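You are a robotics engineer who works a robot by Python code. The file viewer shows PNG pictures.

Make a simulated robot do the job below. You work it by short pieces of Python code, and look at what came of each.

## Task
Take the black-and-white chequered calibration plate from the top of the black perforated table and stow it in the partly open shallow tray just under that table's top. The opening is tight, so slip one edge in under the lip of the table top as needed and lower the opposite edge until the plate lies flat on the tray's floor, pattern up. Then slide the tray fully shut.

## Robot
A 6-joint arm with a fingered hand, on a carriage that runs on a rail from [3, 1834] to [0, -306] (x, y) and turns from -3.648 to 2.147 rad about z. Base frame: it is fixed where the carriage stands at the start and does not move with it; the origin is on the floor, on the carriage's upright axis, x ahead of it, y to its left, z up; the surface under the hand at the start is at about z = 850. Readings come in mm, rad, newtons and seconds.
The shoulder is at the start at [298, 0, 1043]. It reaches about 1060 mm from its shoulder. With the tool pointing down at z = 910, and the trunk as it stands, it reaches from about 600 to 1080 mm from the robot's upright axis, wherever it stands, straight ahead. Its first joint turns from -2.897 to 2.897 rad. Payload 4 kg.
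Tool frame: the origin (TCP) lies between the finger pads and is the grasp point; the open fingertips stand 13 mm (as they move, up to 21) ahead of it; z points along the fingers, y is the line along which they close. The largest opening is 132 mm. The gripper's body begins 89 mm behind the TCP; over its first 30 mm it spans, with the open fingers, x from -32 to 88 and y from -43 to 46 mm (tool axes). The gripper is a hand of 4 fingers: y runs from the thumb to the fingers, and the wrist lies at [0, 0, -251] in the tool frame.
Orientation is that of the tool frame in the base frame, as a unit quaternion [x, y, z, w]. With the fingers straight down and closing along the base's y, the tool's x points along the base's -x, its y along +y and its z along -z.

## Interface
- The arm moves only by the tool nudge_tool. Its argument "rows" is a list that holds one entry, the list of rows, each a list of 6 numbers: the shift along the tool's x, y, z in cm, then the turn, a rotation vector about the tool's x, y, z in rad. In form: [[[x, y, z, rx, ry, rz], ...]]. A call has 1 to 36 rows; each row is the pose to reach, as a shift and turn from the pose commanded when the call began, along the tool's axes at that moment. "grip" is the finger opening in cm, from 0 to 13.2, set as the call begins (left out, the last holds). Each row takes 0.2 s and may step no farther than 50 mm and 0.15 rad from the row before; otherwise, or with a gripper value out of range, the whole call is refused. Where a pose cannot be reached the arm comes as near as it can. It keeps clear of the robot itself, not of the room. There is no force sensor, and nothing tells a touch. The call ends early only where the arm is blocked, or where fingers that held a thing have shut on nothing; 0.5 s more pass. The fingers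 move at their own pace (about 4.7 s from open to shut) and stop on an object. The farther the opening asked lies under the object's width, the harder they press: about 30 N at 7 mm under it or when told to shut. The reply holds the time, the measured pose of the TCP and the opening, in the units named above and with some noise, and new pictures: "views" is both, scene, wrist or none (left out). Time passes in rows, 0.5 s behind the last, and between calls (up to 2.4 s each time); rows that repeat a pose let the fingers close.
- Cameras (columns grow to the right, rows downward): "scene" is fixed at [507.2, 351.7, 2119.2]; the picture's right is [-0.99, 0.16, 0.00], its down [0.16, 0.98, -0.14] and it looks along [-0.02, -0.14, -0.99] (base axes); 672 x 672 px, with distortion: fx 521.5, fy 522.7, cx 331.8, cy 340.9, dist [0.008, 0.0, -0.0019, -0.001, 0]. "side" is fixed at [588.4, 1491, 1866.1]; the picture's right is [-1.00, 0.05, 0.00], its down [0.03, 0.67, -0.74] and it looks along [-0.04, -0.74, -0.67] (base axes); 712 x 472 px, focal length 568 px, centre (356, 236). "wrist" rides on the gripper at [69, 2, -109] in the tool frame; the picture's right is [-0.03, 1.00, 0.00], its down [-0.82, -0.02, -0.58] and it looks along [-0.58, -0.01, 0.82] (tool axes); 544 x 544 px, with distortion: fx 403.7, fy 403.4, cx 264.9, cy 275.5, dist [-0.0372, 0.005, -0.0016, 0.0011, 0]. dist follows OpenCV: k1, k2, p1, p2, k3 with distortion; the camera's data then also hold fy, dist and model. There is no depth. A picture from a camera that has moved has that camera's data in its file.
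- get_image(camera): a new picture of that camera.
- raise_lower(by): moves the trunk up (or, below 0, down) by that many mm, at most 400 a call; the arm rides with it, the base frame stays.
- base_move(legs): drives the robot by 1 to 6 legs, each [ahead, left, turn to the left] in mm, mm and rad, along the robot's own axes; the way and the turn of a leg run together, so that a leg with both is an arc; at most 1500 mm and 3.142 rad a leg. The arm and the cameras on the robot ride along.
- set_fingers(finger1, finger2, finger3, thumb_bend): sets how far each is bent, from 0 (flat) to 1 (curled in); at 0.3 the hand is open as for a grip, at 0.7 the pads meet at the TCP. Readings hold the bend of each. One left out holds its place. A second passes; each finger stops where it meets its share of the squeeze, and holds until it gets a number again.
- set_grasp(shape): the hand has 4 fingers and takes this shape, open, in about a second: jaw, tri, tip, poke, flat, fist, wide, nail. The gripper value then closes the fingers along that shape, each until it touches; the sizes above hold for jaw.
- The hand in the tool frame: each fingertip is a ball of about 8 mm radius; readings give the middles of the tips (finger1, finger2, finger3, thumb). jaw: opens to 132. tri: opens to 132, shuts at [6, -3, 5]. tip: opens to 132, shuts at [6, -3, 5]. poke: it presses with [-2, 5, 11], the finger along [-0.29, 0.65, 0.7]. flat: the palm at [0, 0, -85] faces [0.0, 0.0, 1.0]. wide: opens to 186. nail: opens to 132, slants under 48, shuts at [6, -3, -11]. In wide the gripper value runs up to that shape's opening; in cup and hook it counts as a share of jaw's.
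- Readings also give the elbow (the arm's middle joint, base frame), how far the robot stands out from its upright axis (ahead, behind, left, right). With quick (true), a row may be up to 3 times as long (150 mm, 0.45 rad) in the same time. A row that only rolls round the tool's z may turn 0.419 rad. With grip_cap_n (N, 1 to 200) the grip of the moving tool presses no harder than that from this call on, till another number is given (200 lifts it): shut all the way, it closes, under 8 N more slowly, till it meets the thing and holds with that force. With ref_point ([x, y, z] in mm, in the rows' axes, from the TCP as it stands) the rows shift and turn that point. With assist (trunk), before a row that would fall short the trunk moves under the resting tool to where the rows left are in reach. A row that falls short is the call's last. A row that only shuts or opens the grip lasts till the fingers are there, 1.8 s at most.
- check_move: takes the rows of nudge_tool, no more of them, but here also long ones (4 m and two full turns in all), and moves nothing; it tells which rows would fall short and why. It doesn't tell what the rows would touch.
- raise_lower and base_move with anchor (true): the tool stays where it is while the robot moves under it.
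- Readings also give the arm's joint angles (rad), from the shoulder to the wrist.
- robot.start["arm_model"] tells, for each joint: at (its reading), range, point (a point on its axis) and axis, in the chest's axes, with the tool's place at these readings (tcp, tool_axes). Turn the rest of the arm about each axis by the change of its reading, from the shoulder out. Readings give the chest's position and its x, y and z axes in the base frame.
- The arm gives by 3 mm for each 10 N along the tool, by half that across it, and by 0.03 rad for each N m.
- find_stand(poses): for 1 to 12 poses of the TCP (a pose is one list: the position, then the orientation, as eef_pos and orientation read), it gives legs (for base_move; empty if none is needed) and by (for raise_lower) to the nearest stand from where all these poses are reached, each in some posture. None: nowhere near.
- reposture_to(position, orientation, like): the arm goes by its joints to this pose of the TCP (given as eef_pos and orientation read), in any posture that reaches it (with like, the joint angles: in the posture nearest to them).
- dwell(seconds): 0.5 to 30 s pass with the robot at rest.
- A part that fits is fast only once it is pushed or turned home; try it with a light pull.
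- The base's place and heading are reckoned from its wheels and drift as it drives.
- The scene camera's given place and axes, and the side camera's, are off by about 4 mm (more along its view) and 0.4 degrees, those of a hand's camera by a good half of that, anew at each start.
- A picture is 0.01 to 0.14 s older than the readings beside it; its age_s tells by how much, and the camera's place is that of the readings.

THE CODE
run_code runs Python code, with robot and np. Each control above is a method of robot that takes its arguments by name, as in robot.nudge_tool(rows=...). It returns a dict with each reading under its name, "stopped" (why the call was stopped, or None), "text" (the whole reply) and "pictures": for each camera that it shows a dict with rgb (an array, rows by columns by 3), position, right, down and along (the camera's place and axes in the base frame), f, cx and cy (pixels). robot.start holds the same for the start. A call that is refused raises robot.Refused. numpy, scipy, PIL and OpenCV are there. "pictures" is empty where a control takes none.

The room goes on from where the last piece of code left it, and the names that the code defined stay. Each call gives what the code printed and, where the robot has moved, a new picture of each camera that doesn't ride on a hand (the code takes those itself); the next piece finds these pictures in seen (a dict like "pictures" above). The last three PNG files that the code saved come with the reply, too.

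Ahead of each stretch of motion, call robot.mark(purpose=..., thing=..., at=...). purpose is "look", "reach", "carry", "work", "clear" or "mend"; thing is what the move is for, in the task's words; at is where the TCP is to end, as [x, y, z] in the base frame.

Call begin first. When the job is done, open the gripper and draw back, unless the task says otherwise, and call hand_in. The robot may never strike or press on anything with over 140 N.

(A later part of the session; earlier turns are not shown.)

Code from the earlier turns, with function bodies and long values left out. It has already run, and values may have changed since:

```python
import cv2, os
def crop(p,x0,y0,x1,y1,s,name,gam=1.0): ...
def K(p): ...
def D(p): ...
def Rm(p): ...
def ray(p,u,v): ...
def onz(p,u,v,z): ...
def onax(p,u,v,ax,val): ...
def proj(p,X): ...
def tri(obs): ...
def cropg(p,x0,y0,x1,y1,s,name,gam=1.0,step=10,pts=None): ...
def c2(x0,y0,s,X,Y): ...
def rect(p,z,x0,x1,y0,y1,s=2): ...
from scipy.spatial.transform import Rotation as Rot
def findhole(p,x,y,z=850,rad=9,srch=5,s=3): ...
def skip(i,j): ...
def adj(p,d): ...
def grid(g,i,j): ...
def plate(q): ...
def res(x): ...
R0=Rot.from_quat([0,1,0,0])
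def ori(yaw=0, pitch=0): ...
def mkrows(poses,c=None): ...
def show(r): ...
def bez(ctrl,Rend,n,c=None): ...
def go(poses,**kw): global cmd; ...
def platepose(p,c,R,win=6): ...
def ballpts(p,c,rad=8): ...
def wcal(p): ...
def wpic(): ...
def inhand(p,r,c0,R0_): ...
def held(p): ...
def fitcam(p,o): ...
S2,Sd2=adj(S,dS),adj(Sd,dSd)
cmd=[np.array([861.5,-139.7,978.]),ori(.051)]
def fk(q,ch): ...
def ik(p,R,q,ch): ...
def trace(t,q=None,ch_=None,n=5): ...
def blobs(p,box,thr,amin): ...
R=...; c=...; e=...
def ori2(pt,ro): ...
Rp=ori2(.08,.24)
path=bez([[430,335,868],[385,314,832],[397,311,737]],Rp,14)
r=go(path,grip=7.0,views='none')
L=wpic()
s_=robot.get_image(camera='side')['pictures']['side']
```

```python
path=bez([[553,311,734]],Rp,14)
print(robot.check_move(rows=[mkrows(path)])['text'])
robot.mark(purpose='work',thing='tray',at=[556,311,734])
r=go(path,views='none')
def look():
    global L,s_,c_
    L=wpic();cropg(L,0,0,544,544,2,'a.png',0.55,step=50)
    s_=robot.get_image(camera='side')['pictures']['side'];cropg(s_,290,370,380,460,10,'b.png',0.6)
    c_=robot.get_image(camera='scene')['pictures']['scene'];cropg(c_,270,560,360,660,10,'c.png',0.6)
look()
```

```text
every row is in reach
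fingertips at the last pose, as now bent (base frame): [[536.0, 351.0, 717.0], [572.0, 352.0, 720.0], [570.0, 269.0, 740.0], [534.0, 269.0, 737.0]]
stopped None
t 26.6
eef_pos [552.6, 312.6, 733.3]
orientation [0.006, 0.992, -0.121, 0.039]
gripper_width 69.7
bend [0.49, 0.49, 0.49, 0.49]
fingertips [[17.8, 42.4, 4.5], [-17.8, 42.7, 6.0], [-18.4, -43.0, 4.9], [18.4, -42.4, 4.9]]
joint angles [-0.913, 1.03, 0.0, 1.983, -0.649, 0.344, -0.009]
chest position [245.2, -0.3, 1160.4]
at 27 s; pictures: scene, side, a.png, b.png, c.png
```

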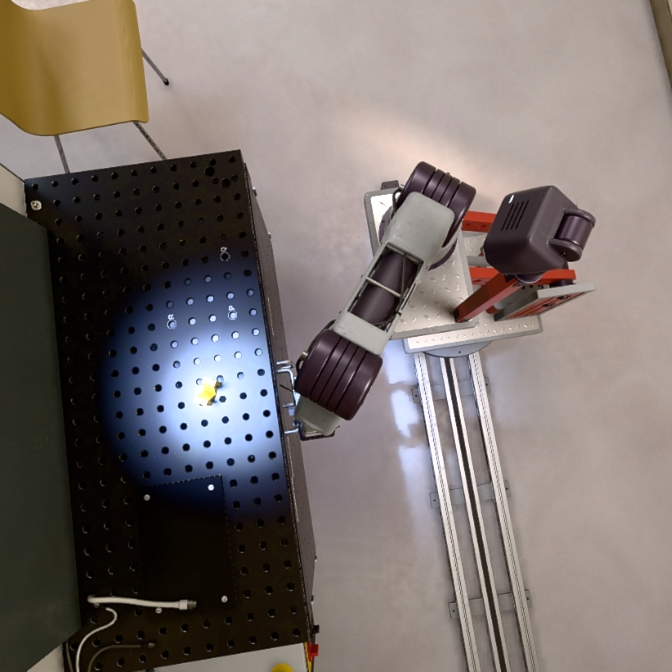

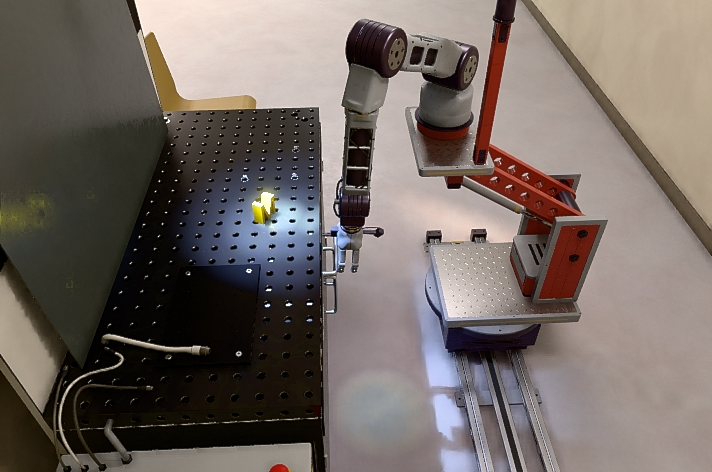

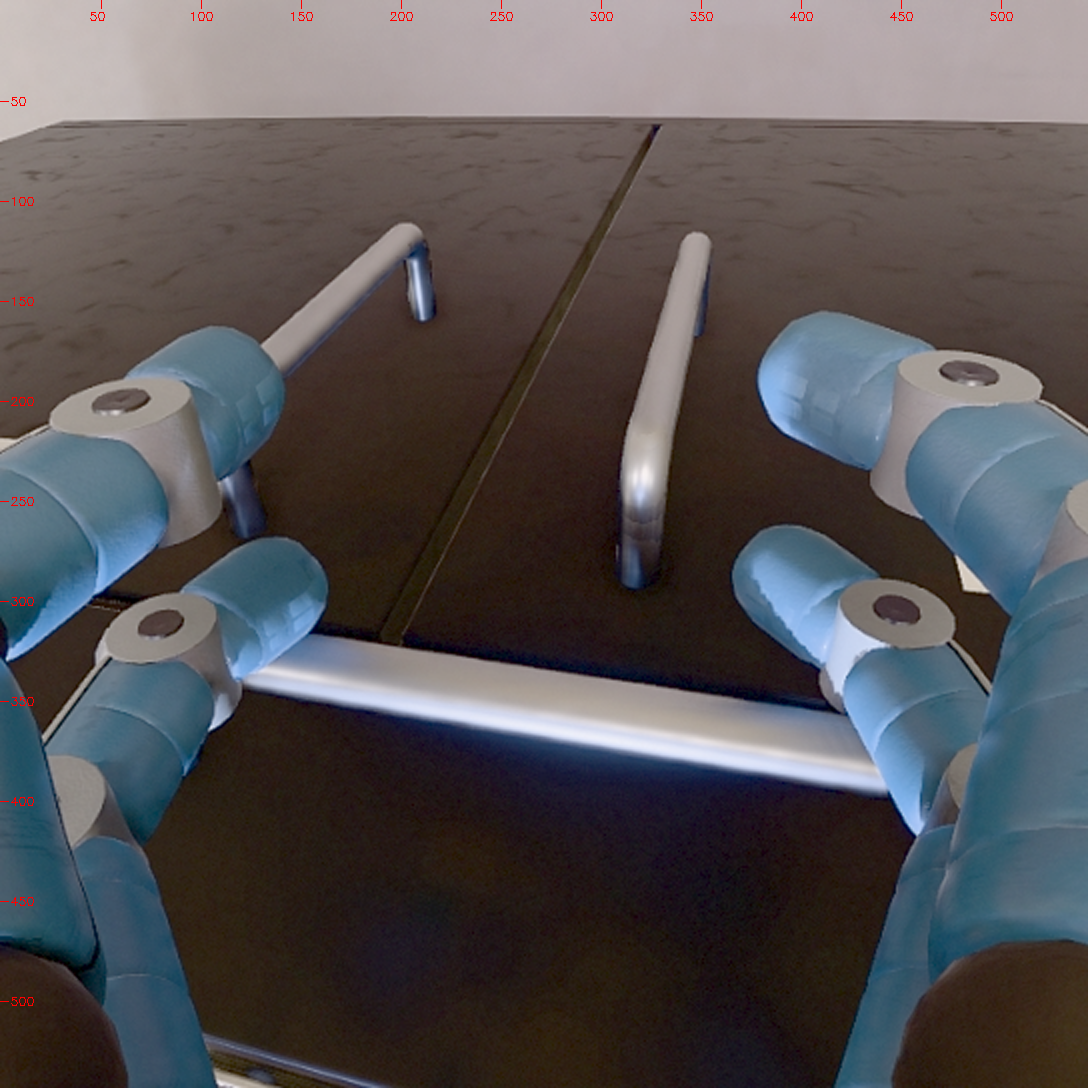

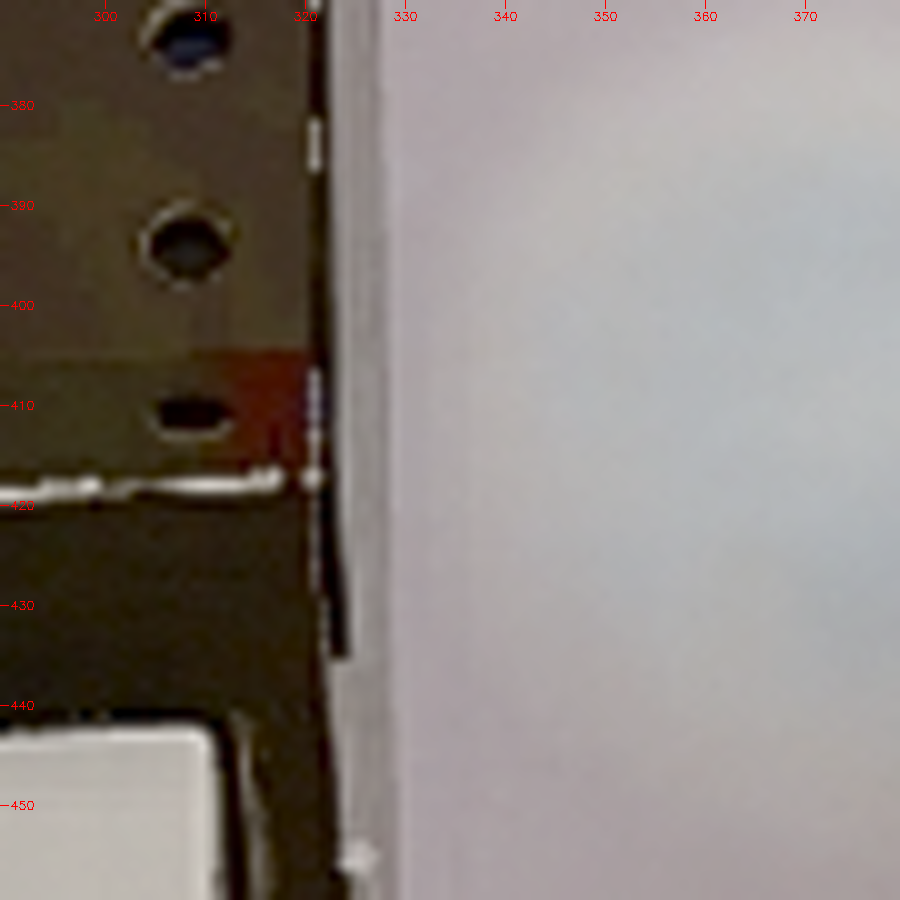

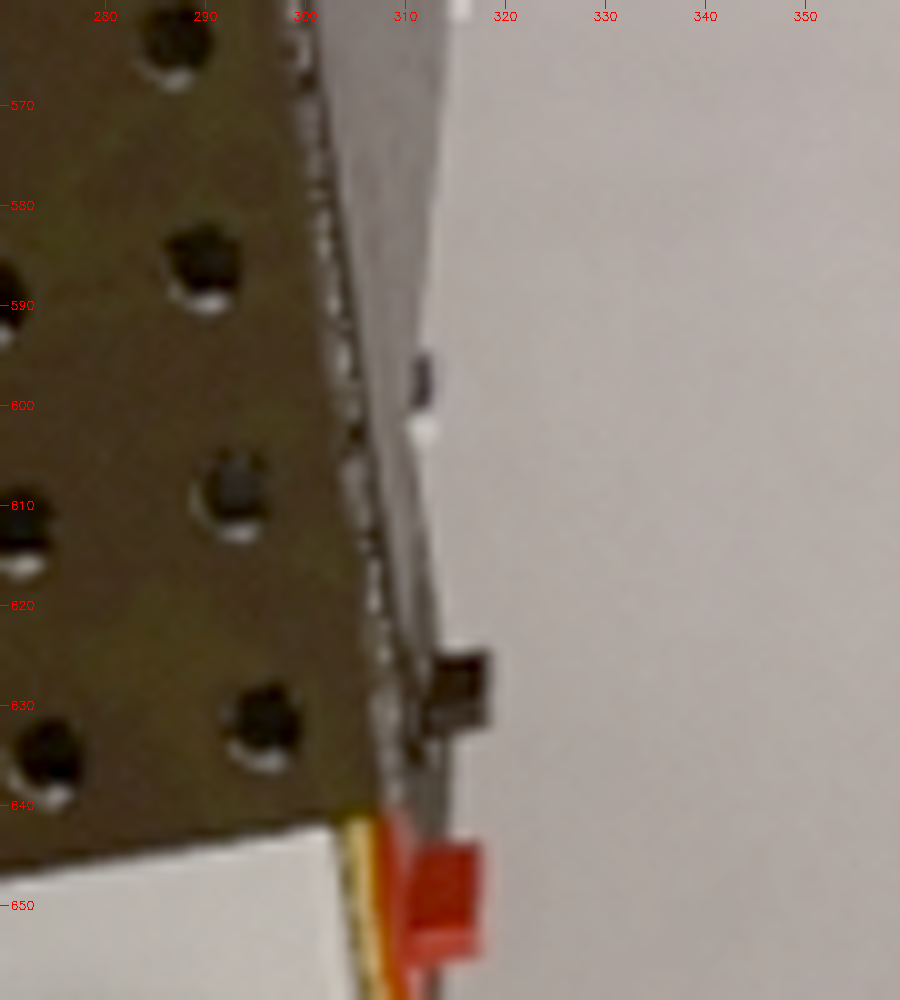

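```python
L0=L;s0=s_
robot.mark(purpose='work',thing='tray',at=[560,311,734])
r=go([(np.array([xx,311,734]),Rp) for xx in(556,558.5,560.5)],views='none')
look()
print(L['position']-L0['position'])
for v in(428,432): print(s0['rgb'][v,317:329].mean(1).round(),s_['rgb'][v,317:329].mean(1).round())
```

```text
stopped None
t 27.6
eef_pos [559.5, 312.0, 732.6]
orientation [0.004, 0.992, -0.122, 0.038]
gripper_width 69.8
bend [0.49, 0.49, 0.49, 0.49]
fingertips [[17.8, 42.4, 4.5], [-18.7, 43.6, 4.6], [-18.4, -43.0, 4.9], [18.4, -42.4, 4.9]]
joint angles [-0.901, 1.033, 0.0, 1.972, -0.648, 0.351, -0.028]
chest position [245.1, -0.2, 1160.4]
[ 6.604 -1.1   -1.196]
[  5.   7.   6.   5.  28.   2.   0.  30. 105. 101.  94.  95.] [  6.   7.   7.   4.  29.  68.  89. 100.  96. 101.  94.  95.]
[  6.   7.   6.   7.   7.  34.   1.  16. 107.  97.  91.  89.] [  7.   8.   8.   8.   2.  27.  97. 102.  90.  96.  91.  89.]
at 28 s; pictures: scene, side, a.png, b.png, c.png
```

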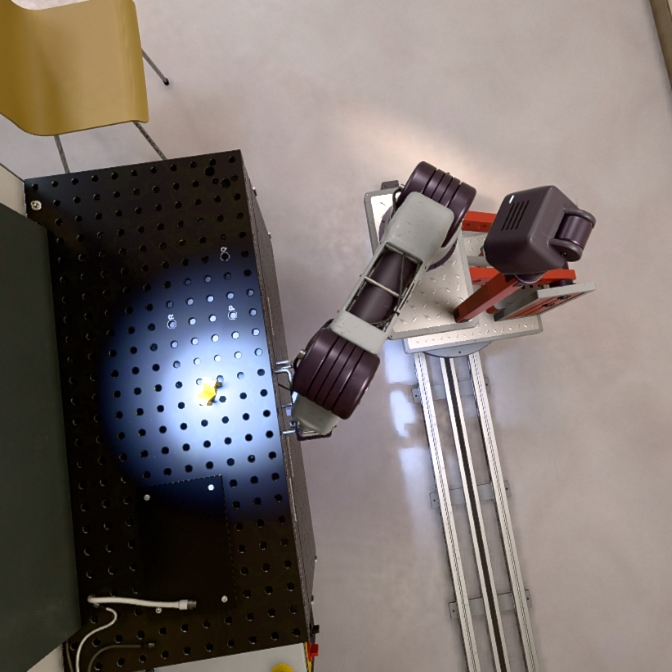

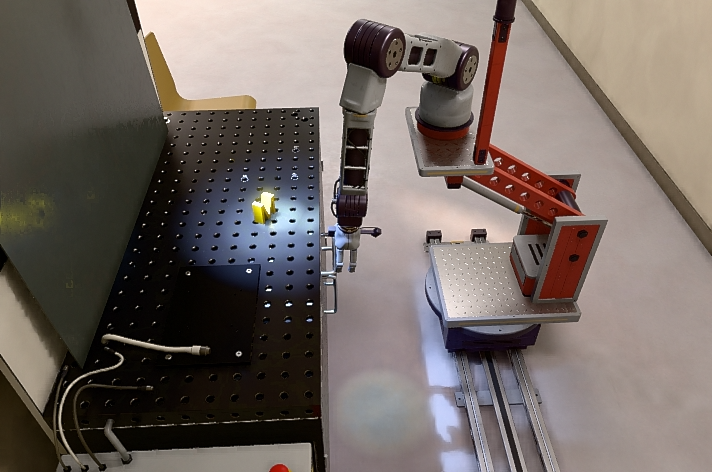

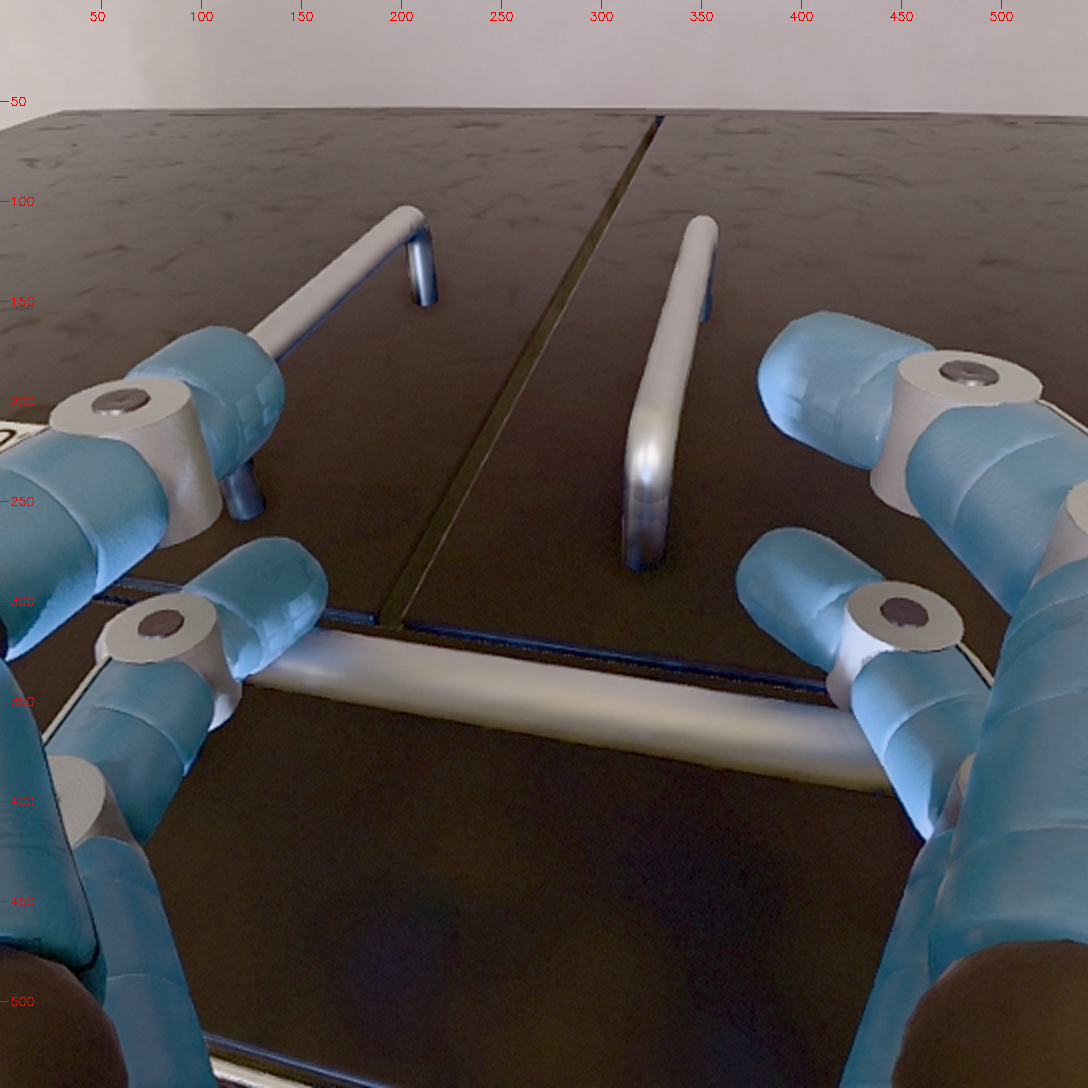

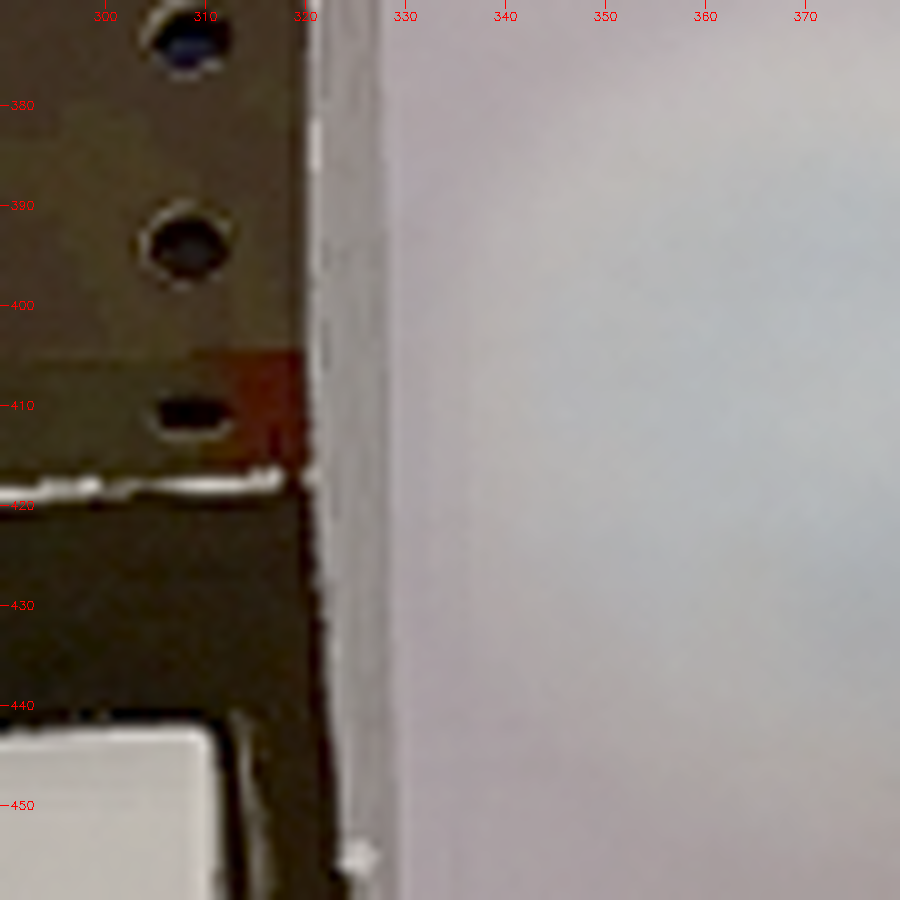

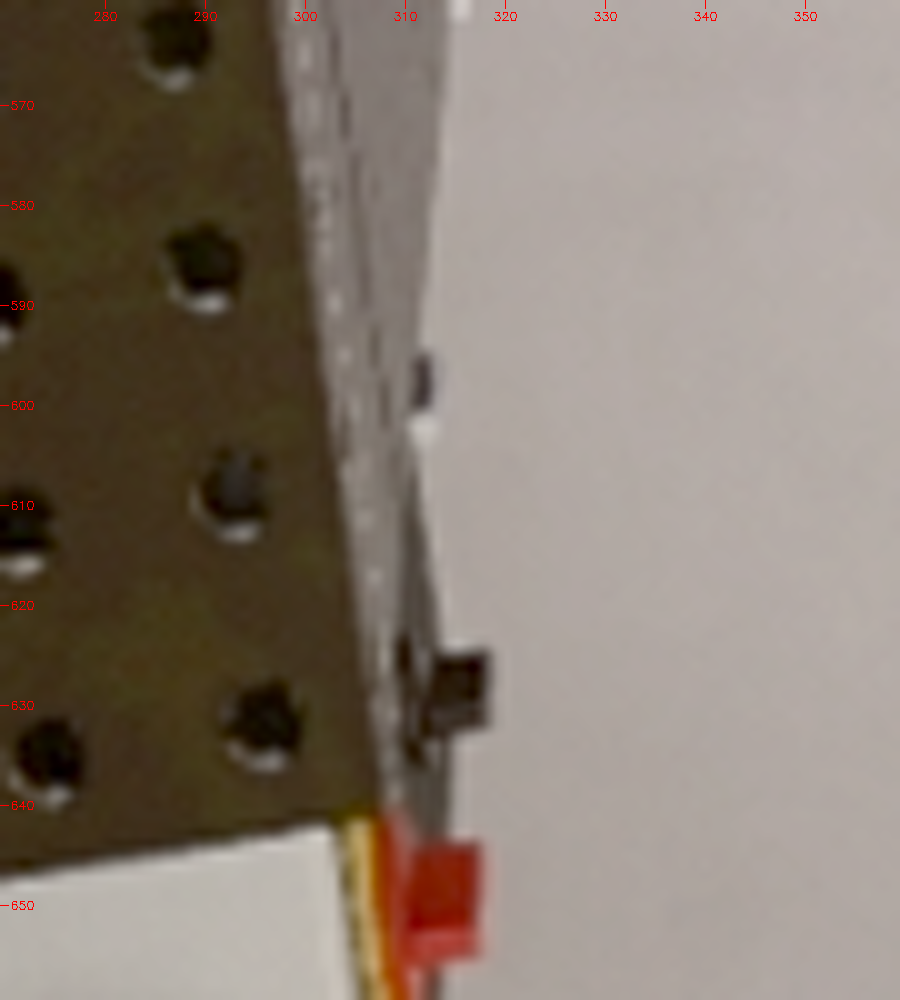

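```python
L1=L;s1=s_;c1=c_
robot.mark(purpose='work',thing='tray',at=[563,311,734])
r=go([(np.array([xx,311,734]),Rp) for xx in(562.3,563.8)],views='none')
look()
print(L['position']-L1['position'])
def shift(A,B,box,m=14):
    x0,y0,x1,y1=box;a=cv2.cvtColor(A['rgb'],cv2.COLOR_RGB2GRAY);b=cv2.cvtColor(B['rgb'],cv2.COLOR_RGB2GRAY)
    up=lambda i:cv2.resize(i,None,fx=5,fy=5,interpolation=cv2.INTER_CUBIC)
    q=cv2.matchTemplate(up(b[y0-m:y1+m,x0-m:x1+m]),up(a[y0:y1,x0:x1]),cv2.TM_CCOEFF_NORMED);_,mx,_,l=cv2.minMaxLoc(q);return np.array(l)/5-m,round(mx,2)
for A,B in((L0,L1),(L1,L)):
    print('door handle',shift(A,B,(300,235,345,300)),'floor',shift(A,B,(310,45,345,80)),'tray top',shift(A,B,(108,510,150,529)))
for A,B in((s0,s1),(s1,s_)): print('side handle',shift(A,B,(326,266,336,278),4))
```

```text
stopped None
t 28.4
eef_pos [560.2, 311.2, 733.8]
orientation [0.001, 0.992, -0.123, 0.039]
gripper_width 70.0
bend [0.49, 0.48, 0.49, 0.49]
fingertips [[17.8, 42.4, 4.5], [-18.7, 43.6, 4.6], [-18.5, -41.7, 4.7], [18.4, -42.4, 4.9]]
joint angles [-0.901, 1.033, 0.0, 1.972, -0.654, 0.354, -0.031]
chest position [244.9, -0.2, 1160.5]
[ 0.796 -1.573  0.995]
door handle (array([ 2.8, -9.8]), 0.99) floor (array([ 1.8, -4.4]), 1.0) tray top (array([ 0.2, -1. ]), 0.93)
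door handle (array([ 0.8, -1.4]), 0.99) floor (array([ 0.8, -1. ]), 1.0) tray top (array([-2.2, -4. ]), 0.97)
side handle (array([-0.8, -0.2]), 0.75)
side handle (array([0., 0.]), 0.97)
at 28 s; pictures: scene, side, a.png, b.png, c.png
```

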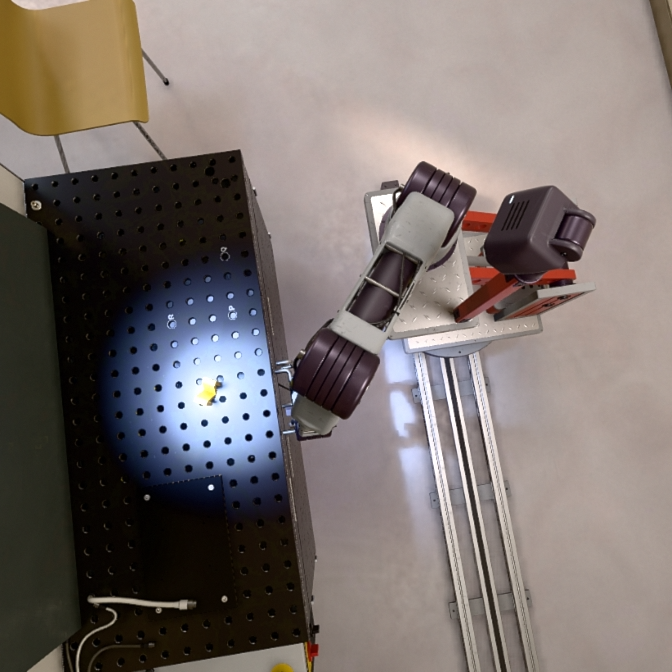

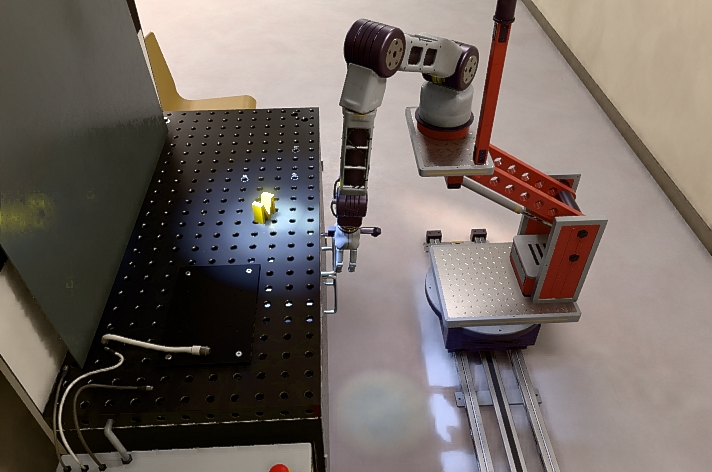

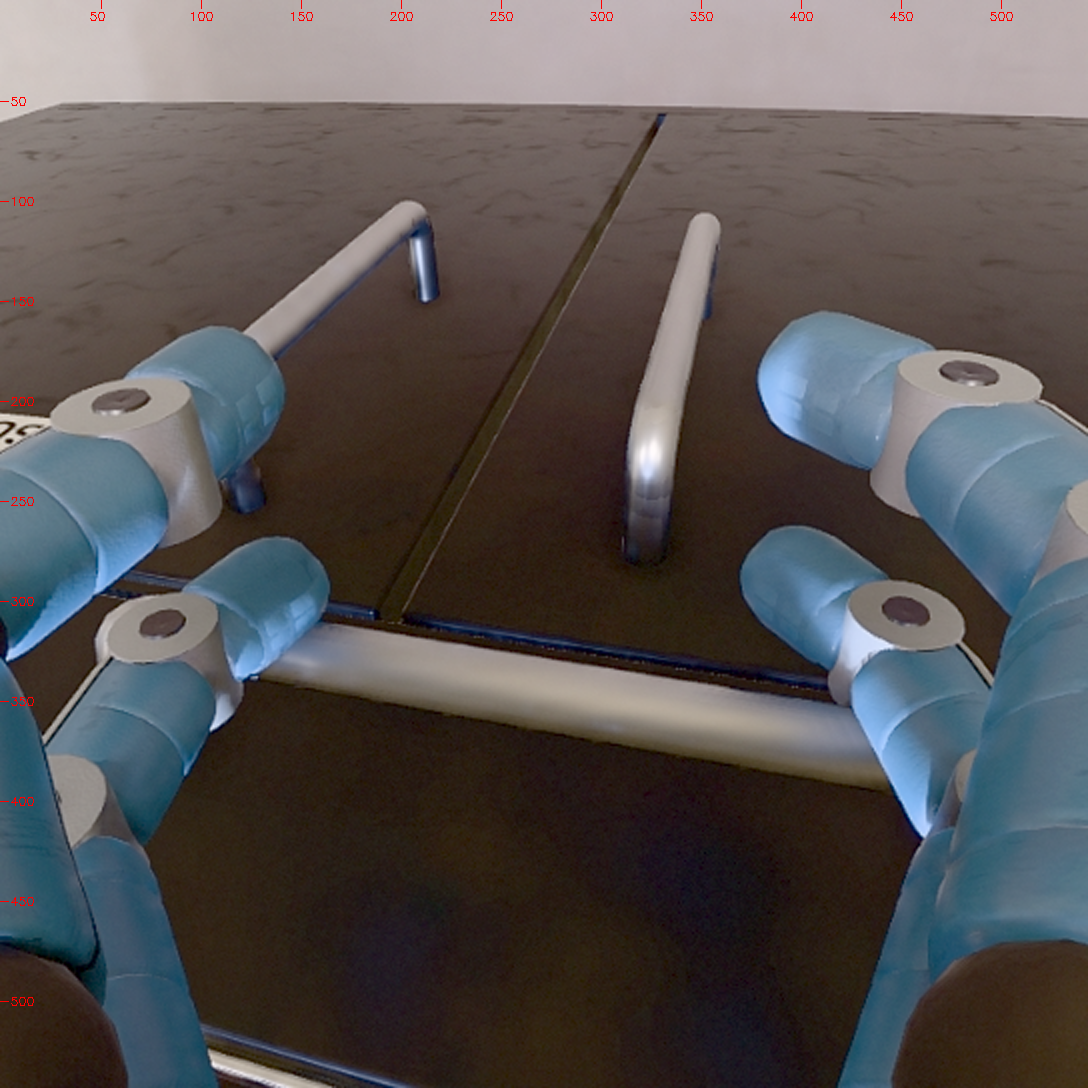

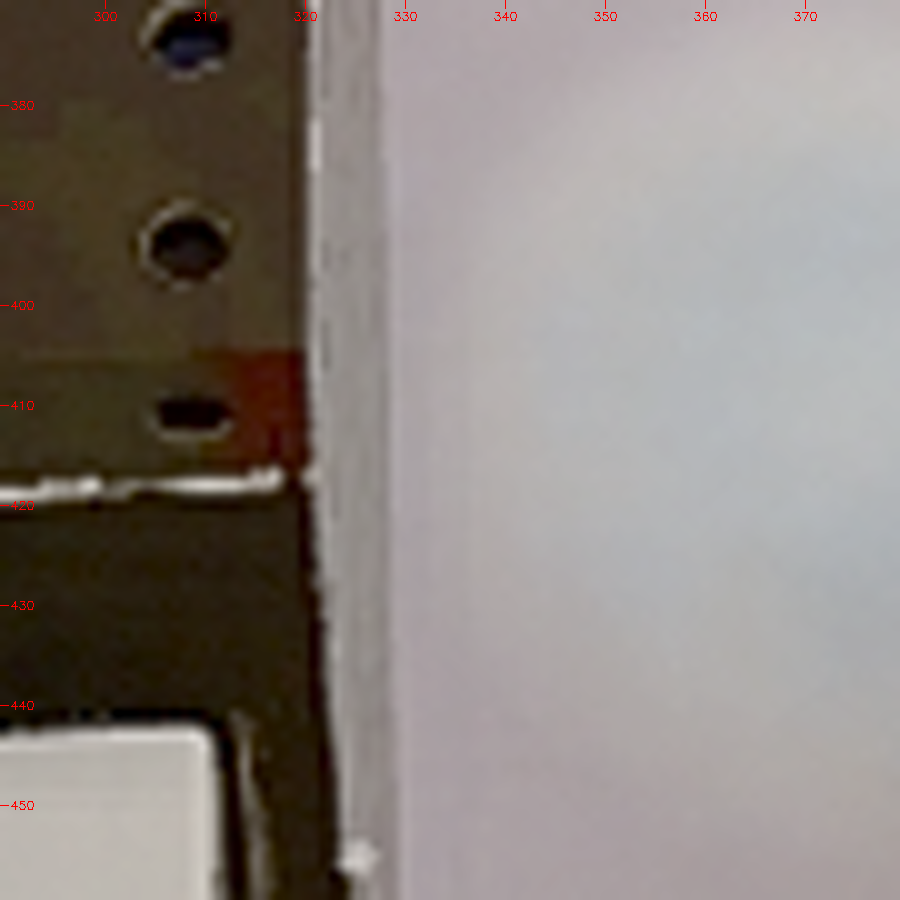

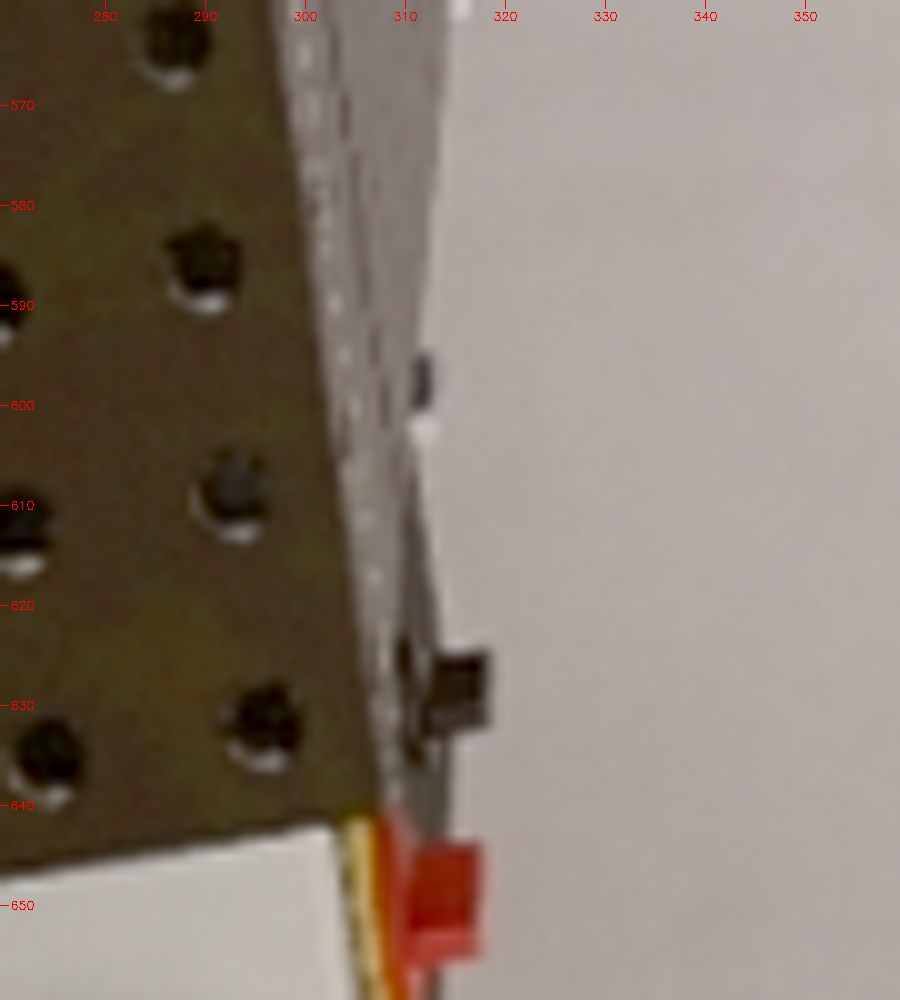

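```python
path=bez([[495,311,734],[470,320,830]],Rp,8)
print(robot.check_move(rows=[mkrows(path)])['text'])
robot.mark(purpose='clear',thing='tray',at=[470,320,830])
r=go(path,grip=13.2,views='none')
look()
for v in(428,432): print(s1['rgb'][v,317:329].mean(1).round(),s_['rgb'][v,317:329].mean(1).round())
```

```text
every row is in reach
fingertips at the last pose, as now bent (base frame): [[453.0, 360.0, 813.0], [489.0, 362.0, 816.0], [487.0, 278.0, 836.0], [451.0, 277.0, 833.0]]
stopped None
t 30.4
eef_pos [467.9, 318.4, 829.6]
orientation [0.006, 0.992, -0.12, 0.039]
gripper_width 131.5
bend [0.3, 0.3, 0.3, 0.3]
fingertips [[17.5, 74.1, 5.3], [-17.6, 74.1, 4.7], [-18.1, -74.1, 4.7], [18.2, -73.6, 4.7]]
joint angles [-1.077, 0.773, 0.0, 2.19, -0.487, 0.396, -0.012]
chest position [245.3, -0.3, 1160.4]
[  6.   7.   7.   4.  29.  68.  89. 100.  96. 101.  94.  95.] [  6.   6.   7.   4.  30.  70.  90. 102.  98. 103.  96.  96.]
[  7.   8.   8.   8.   2.  27.  97. 102.  90.  96.  91.  89.] [  6.   7.   6.   6.   1.  27.  99. 104.  91.  98.  93.  92.]
at 30 s; pictures: scene, side, a.png, b.png, c.png
```

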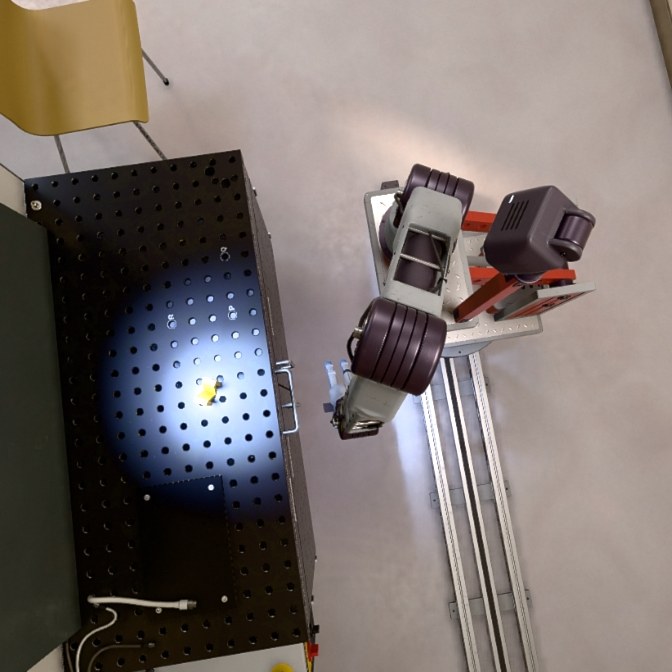

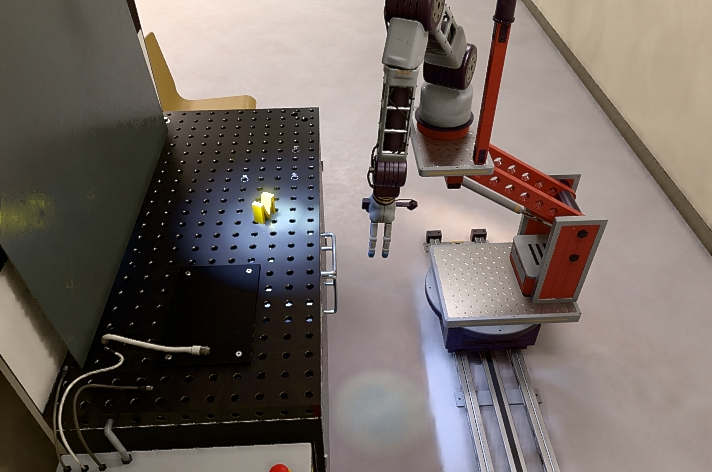

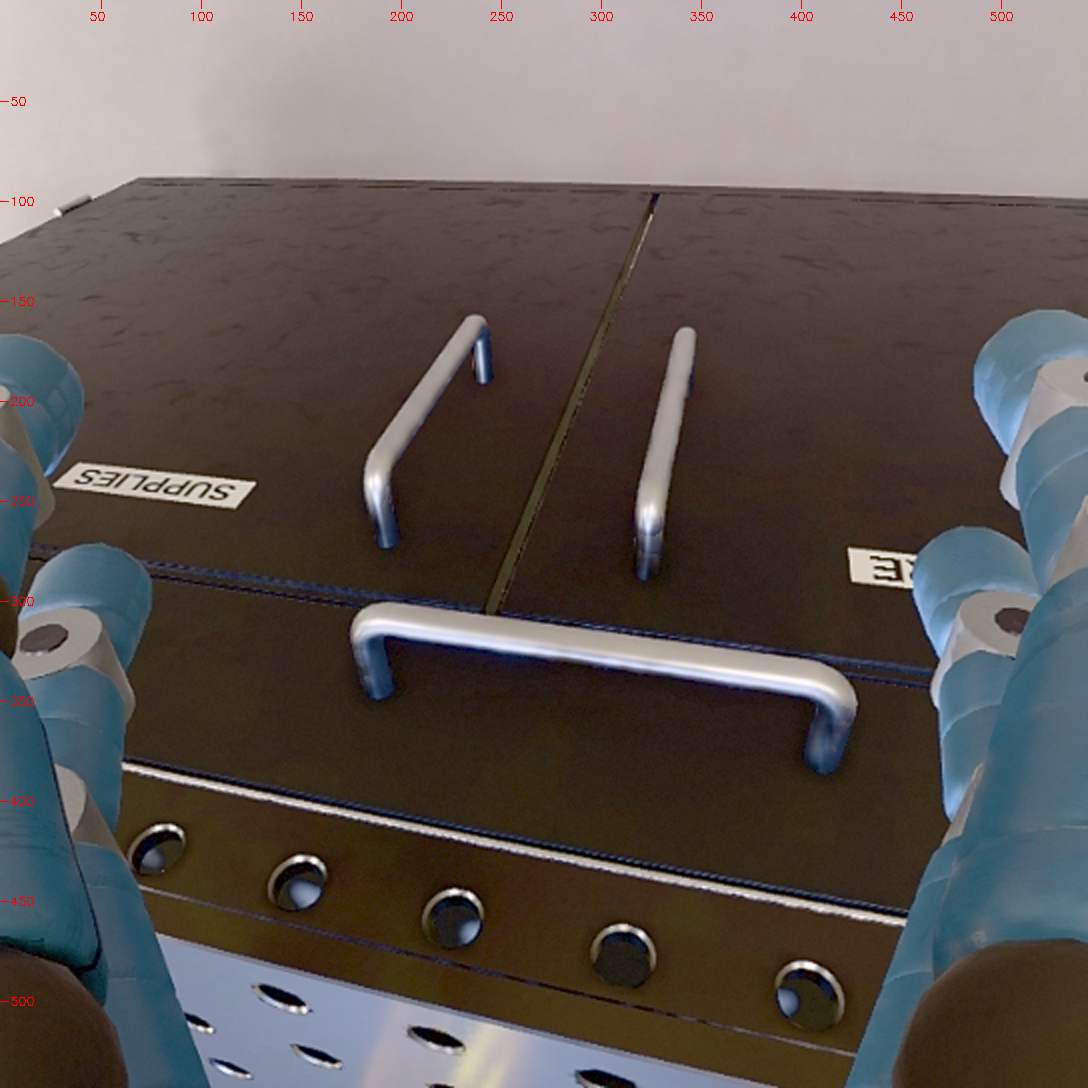

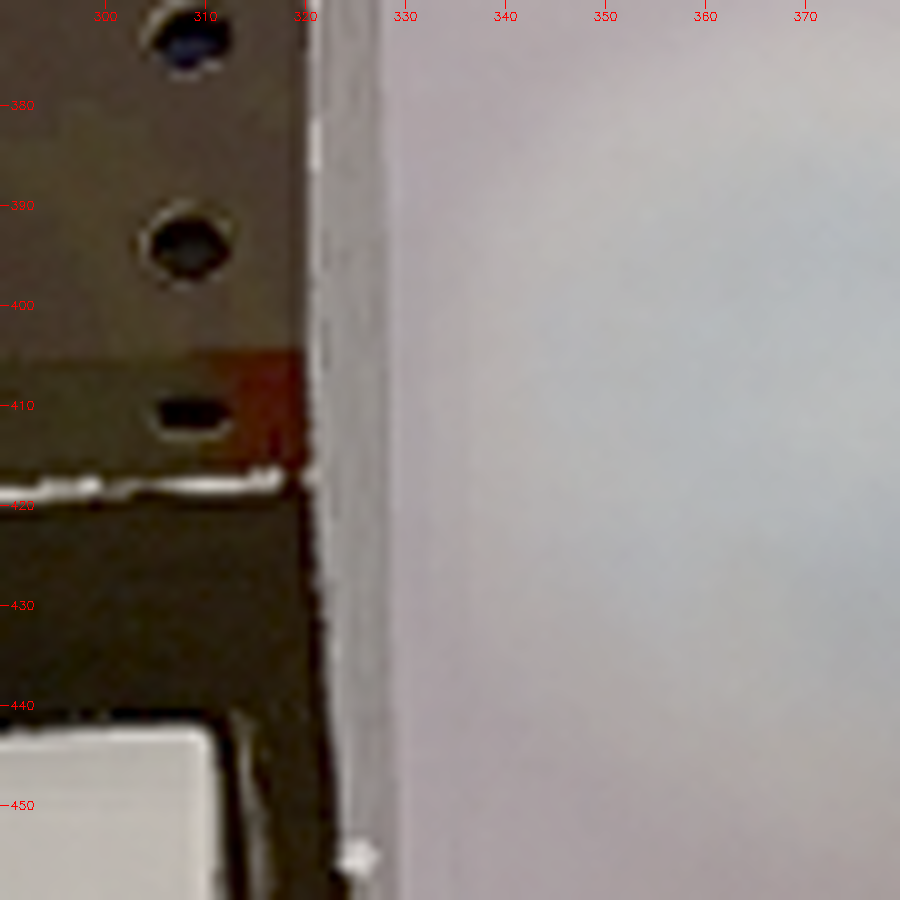

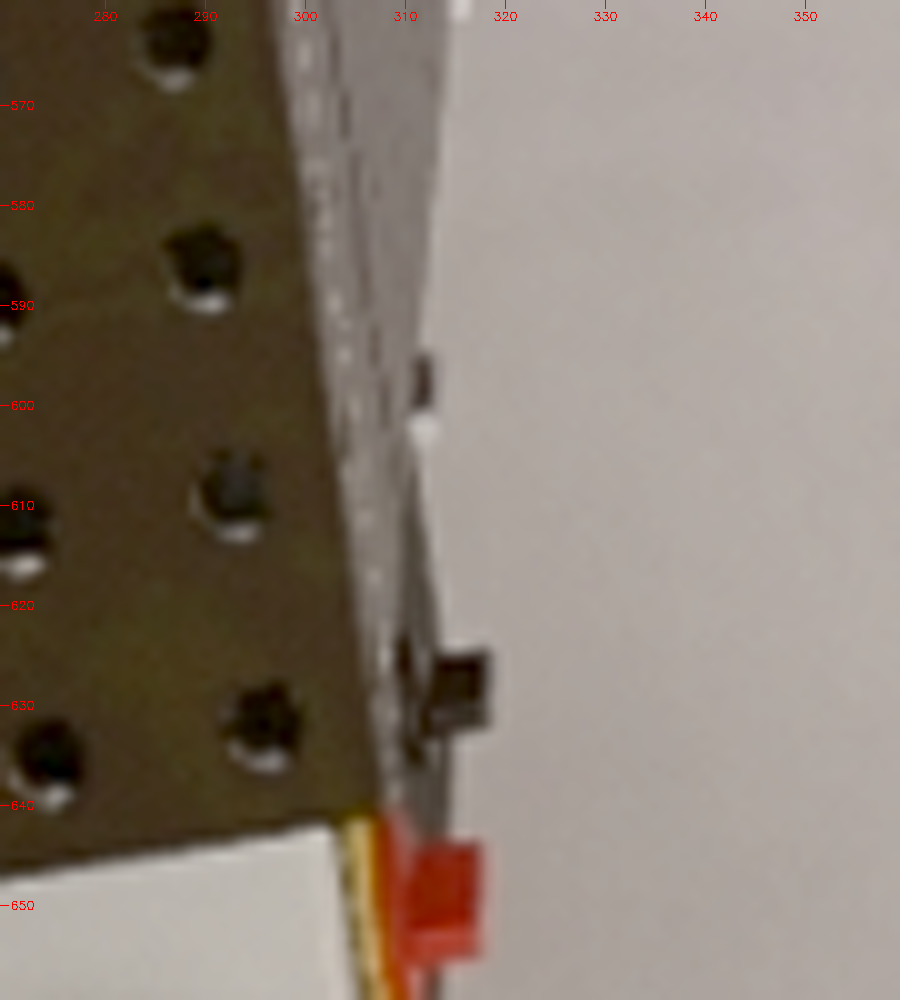

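Request:
hand_in()

```text
Handed in.
```

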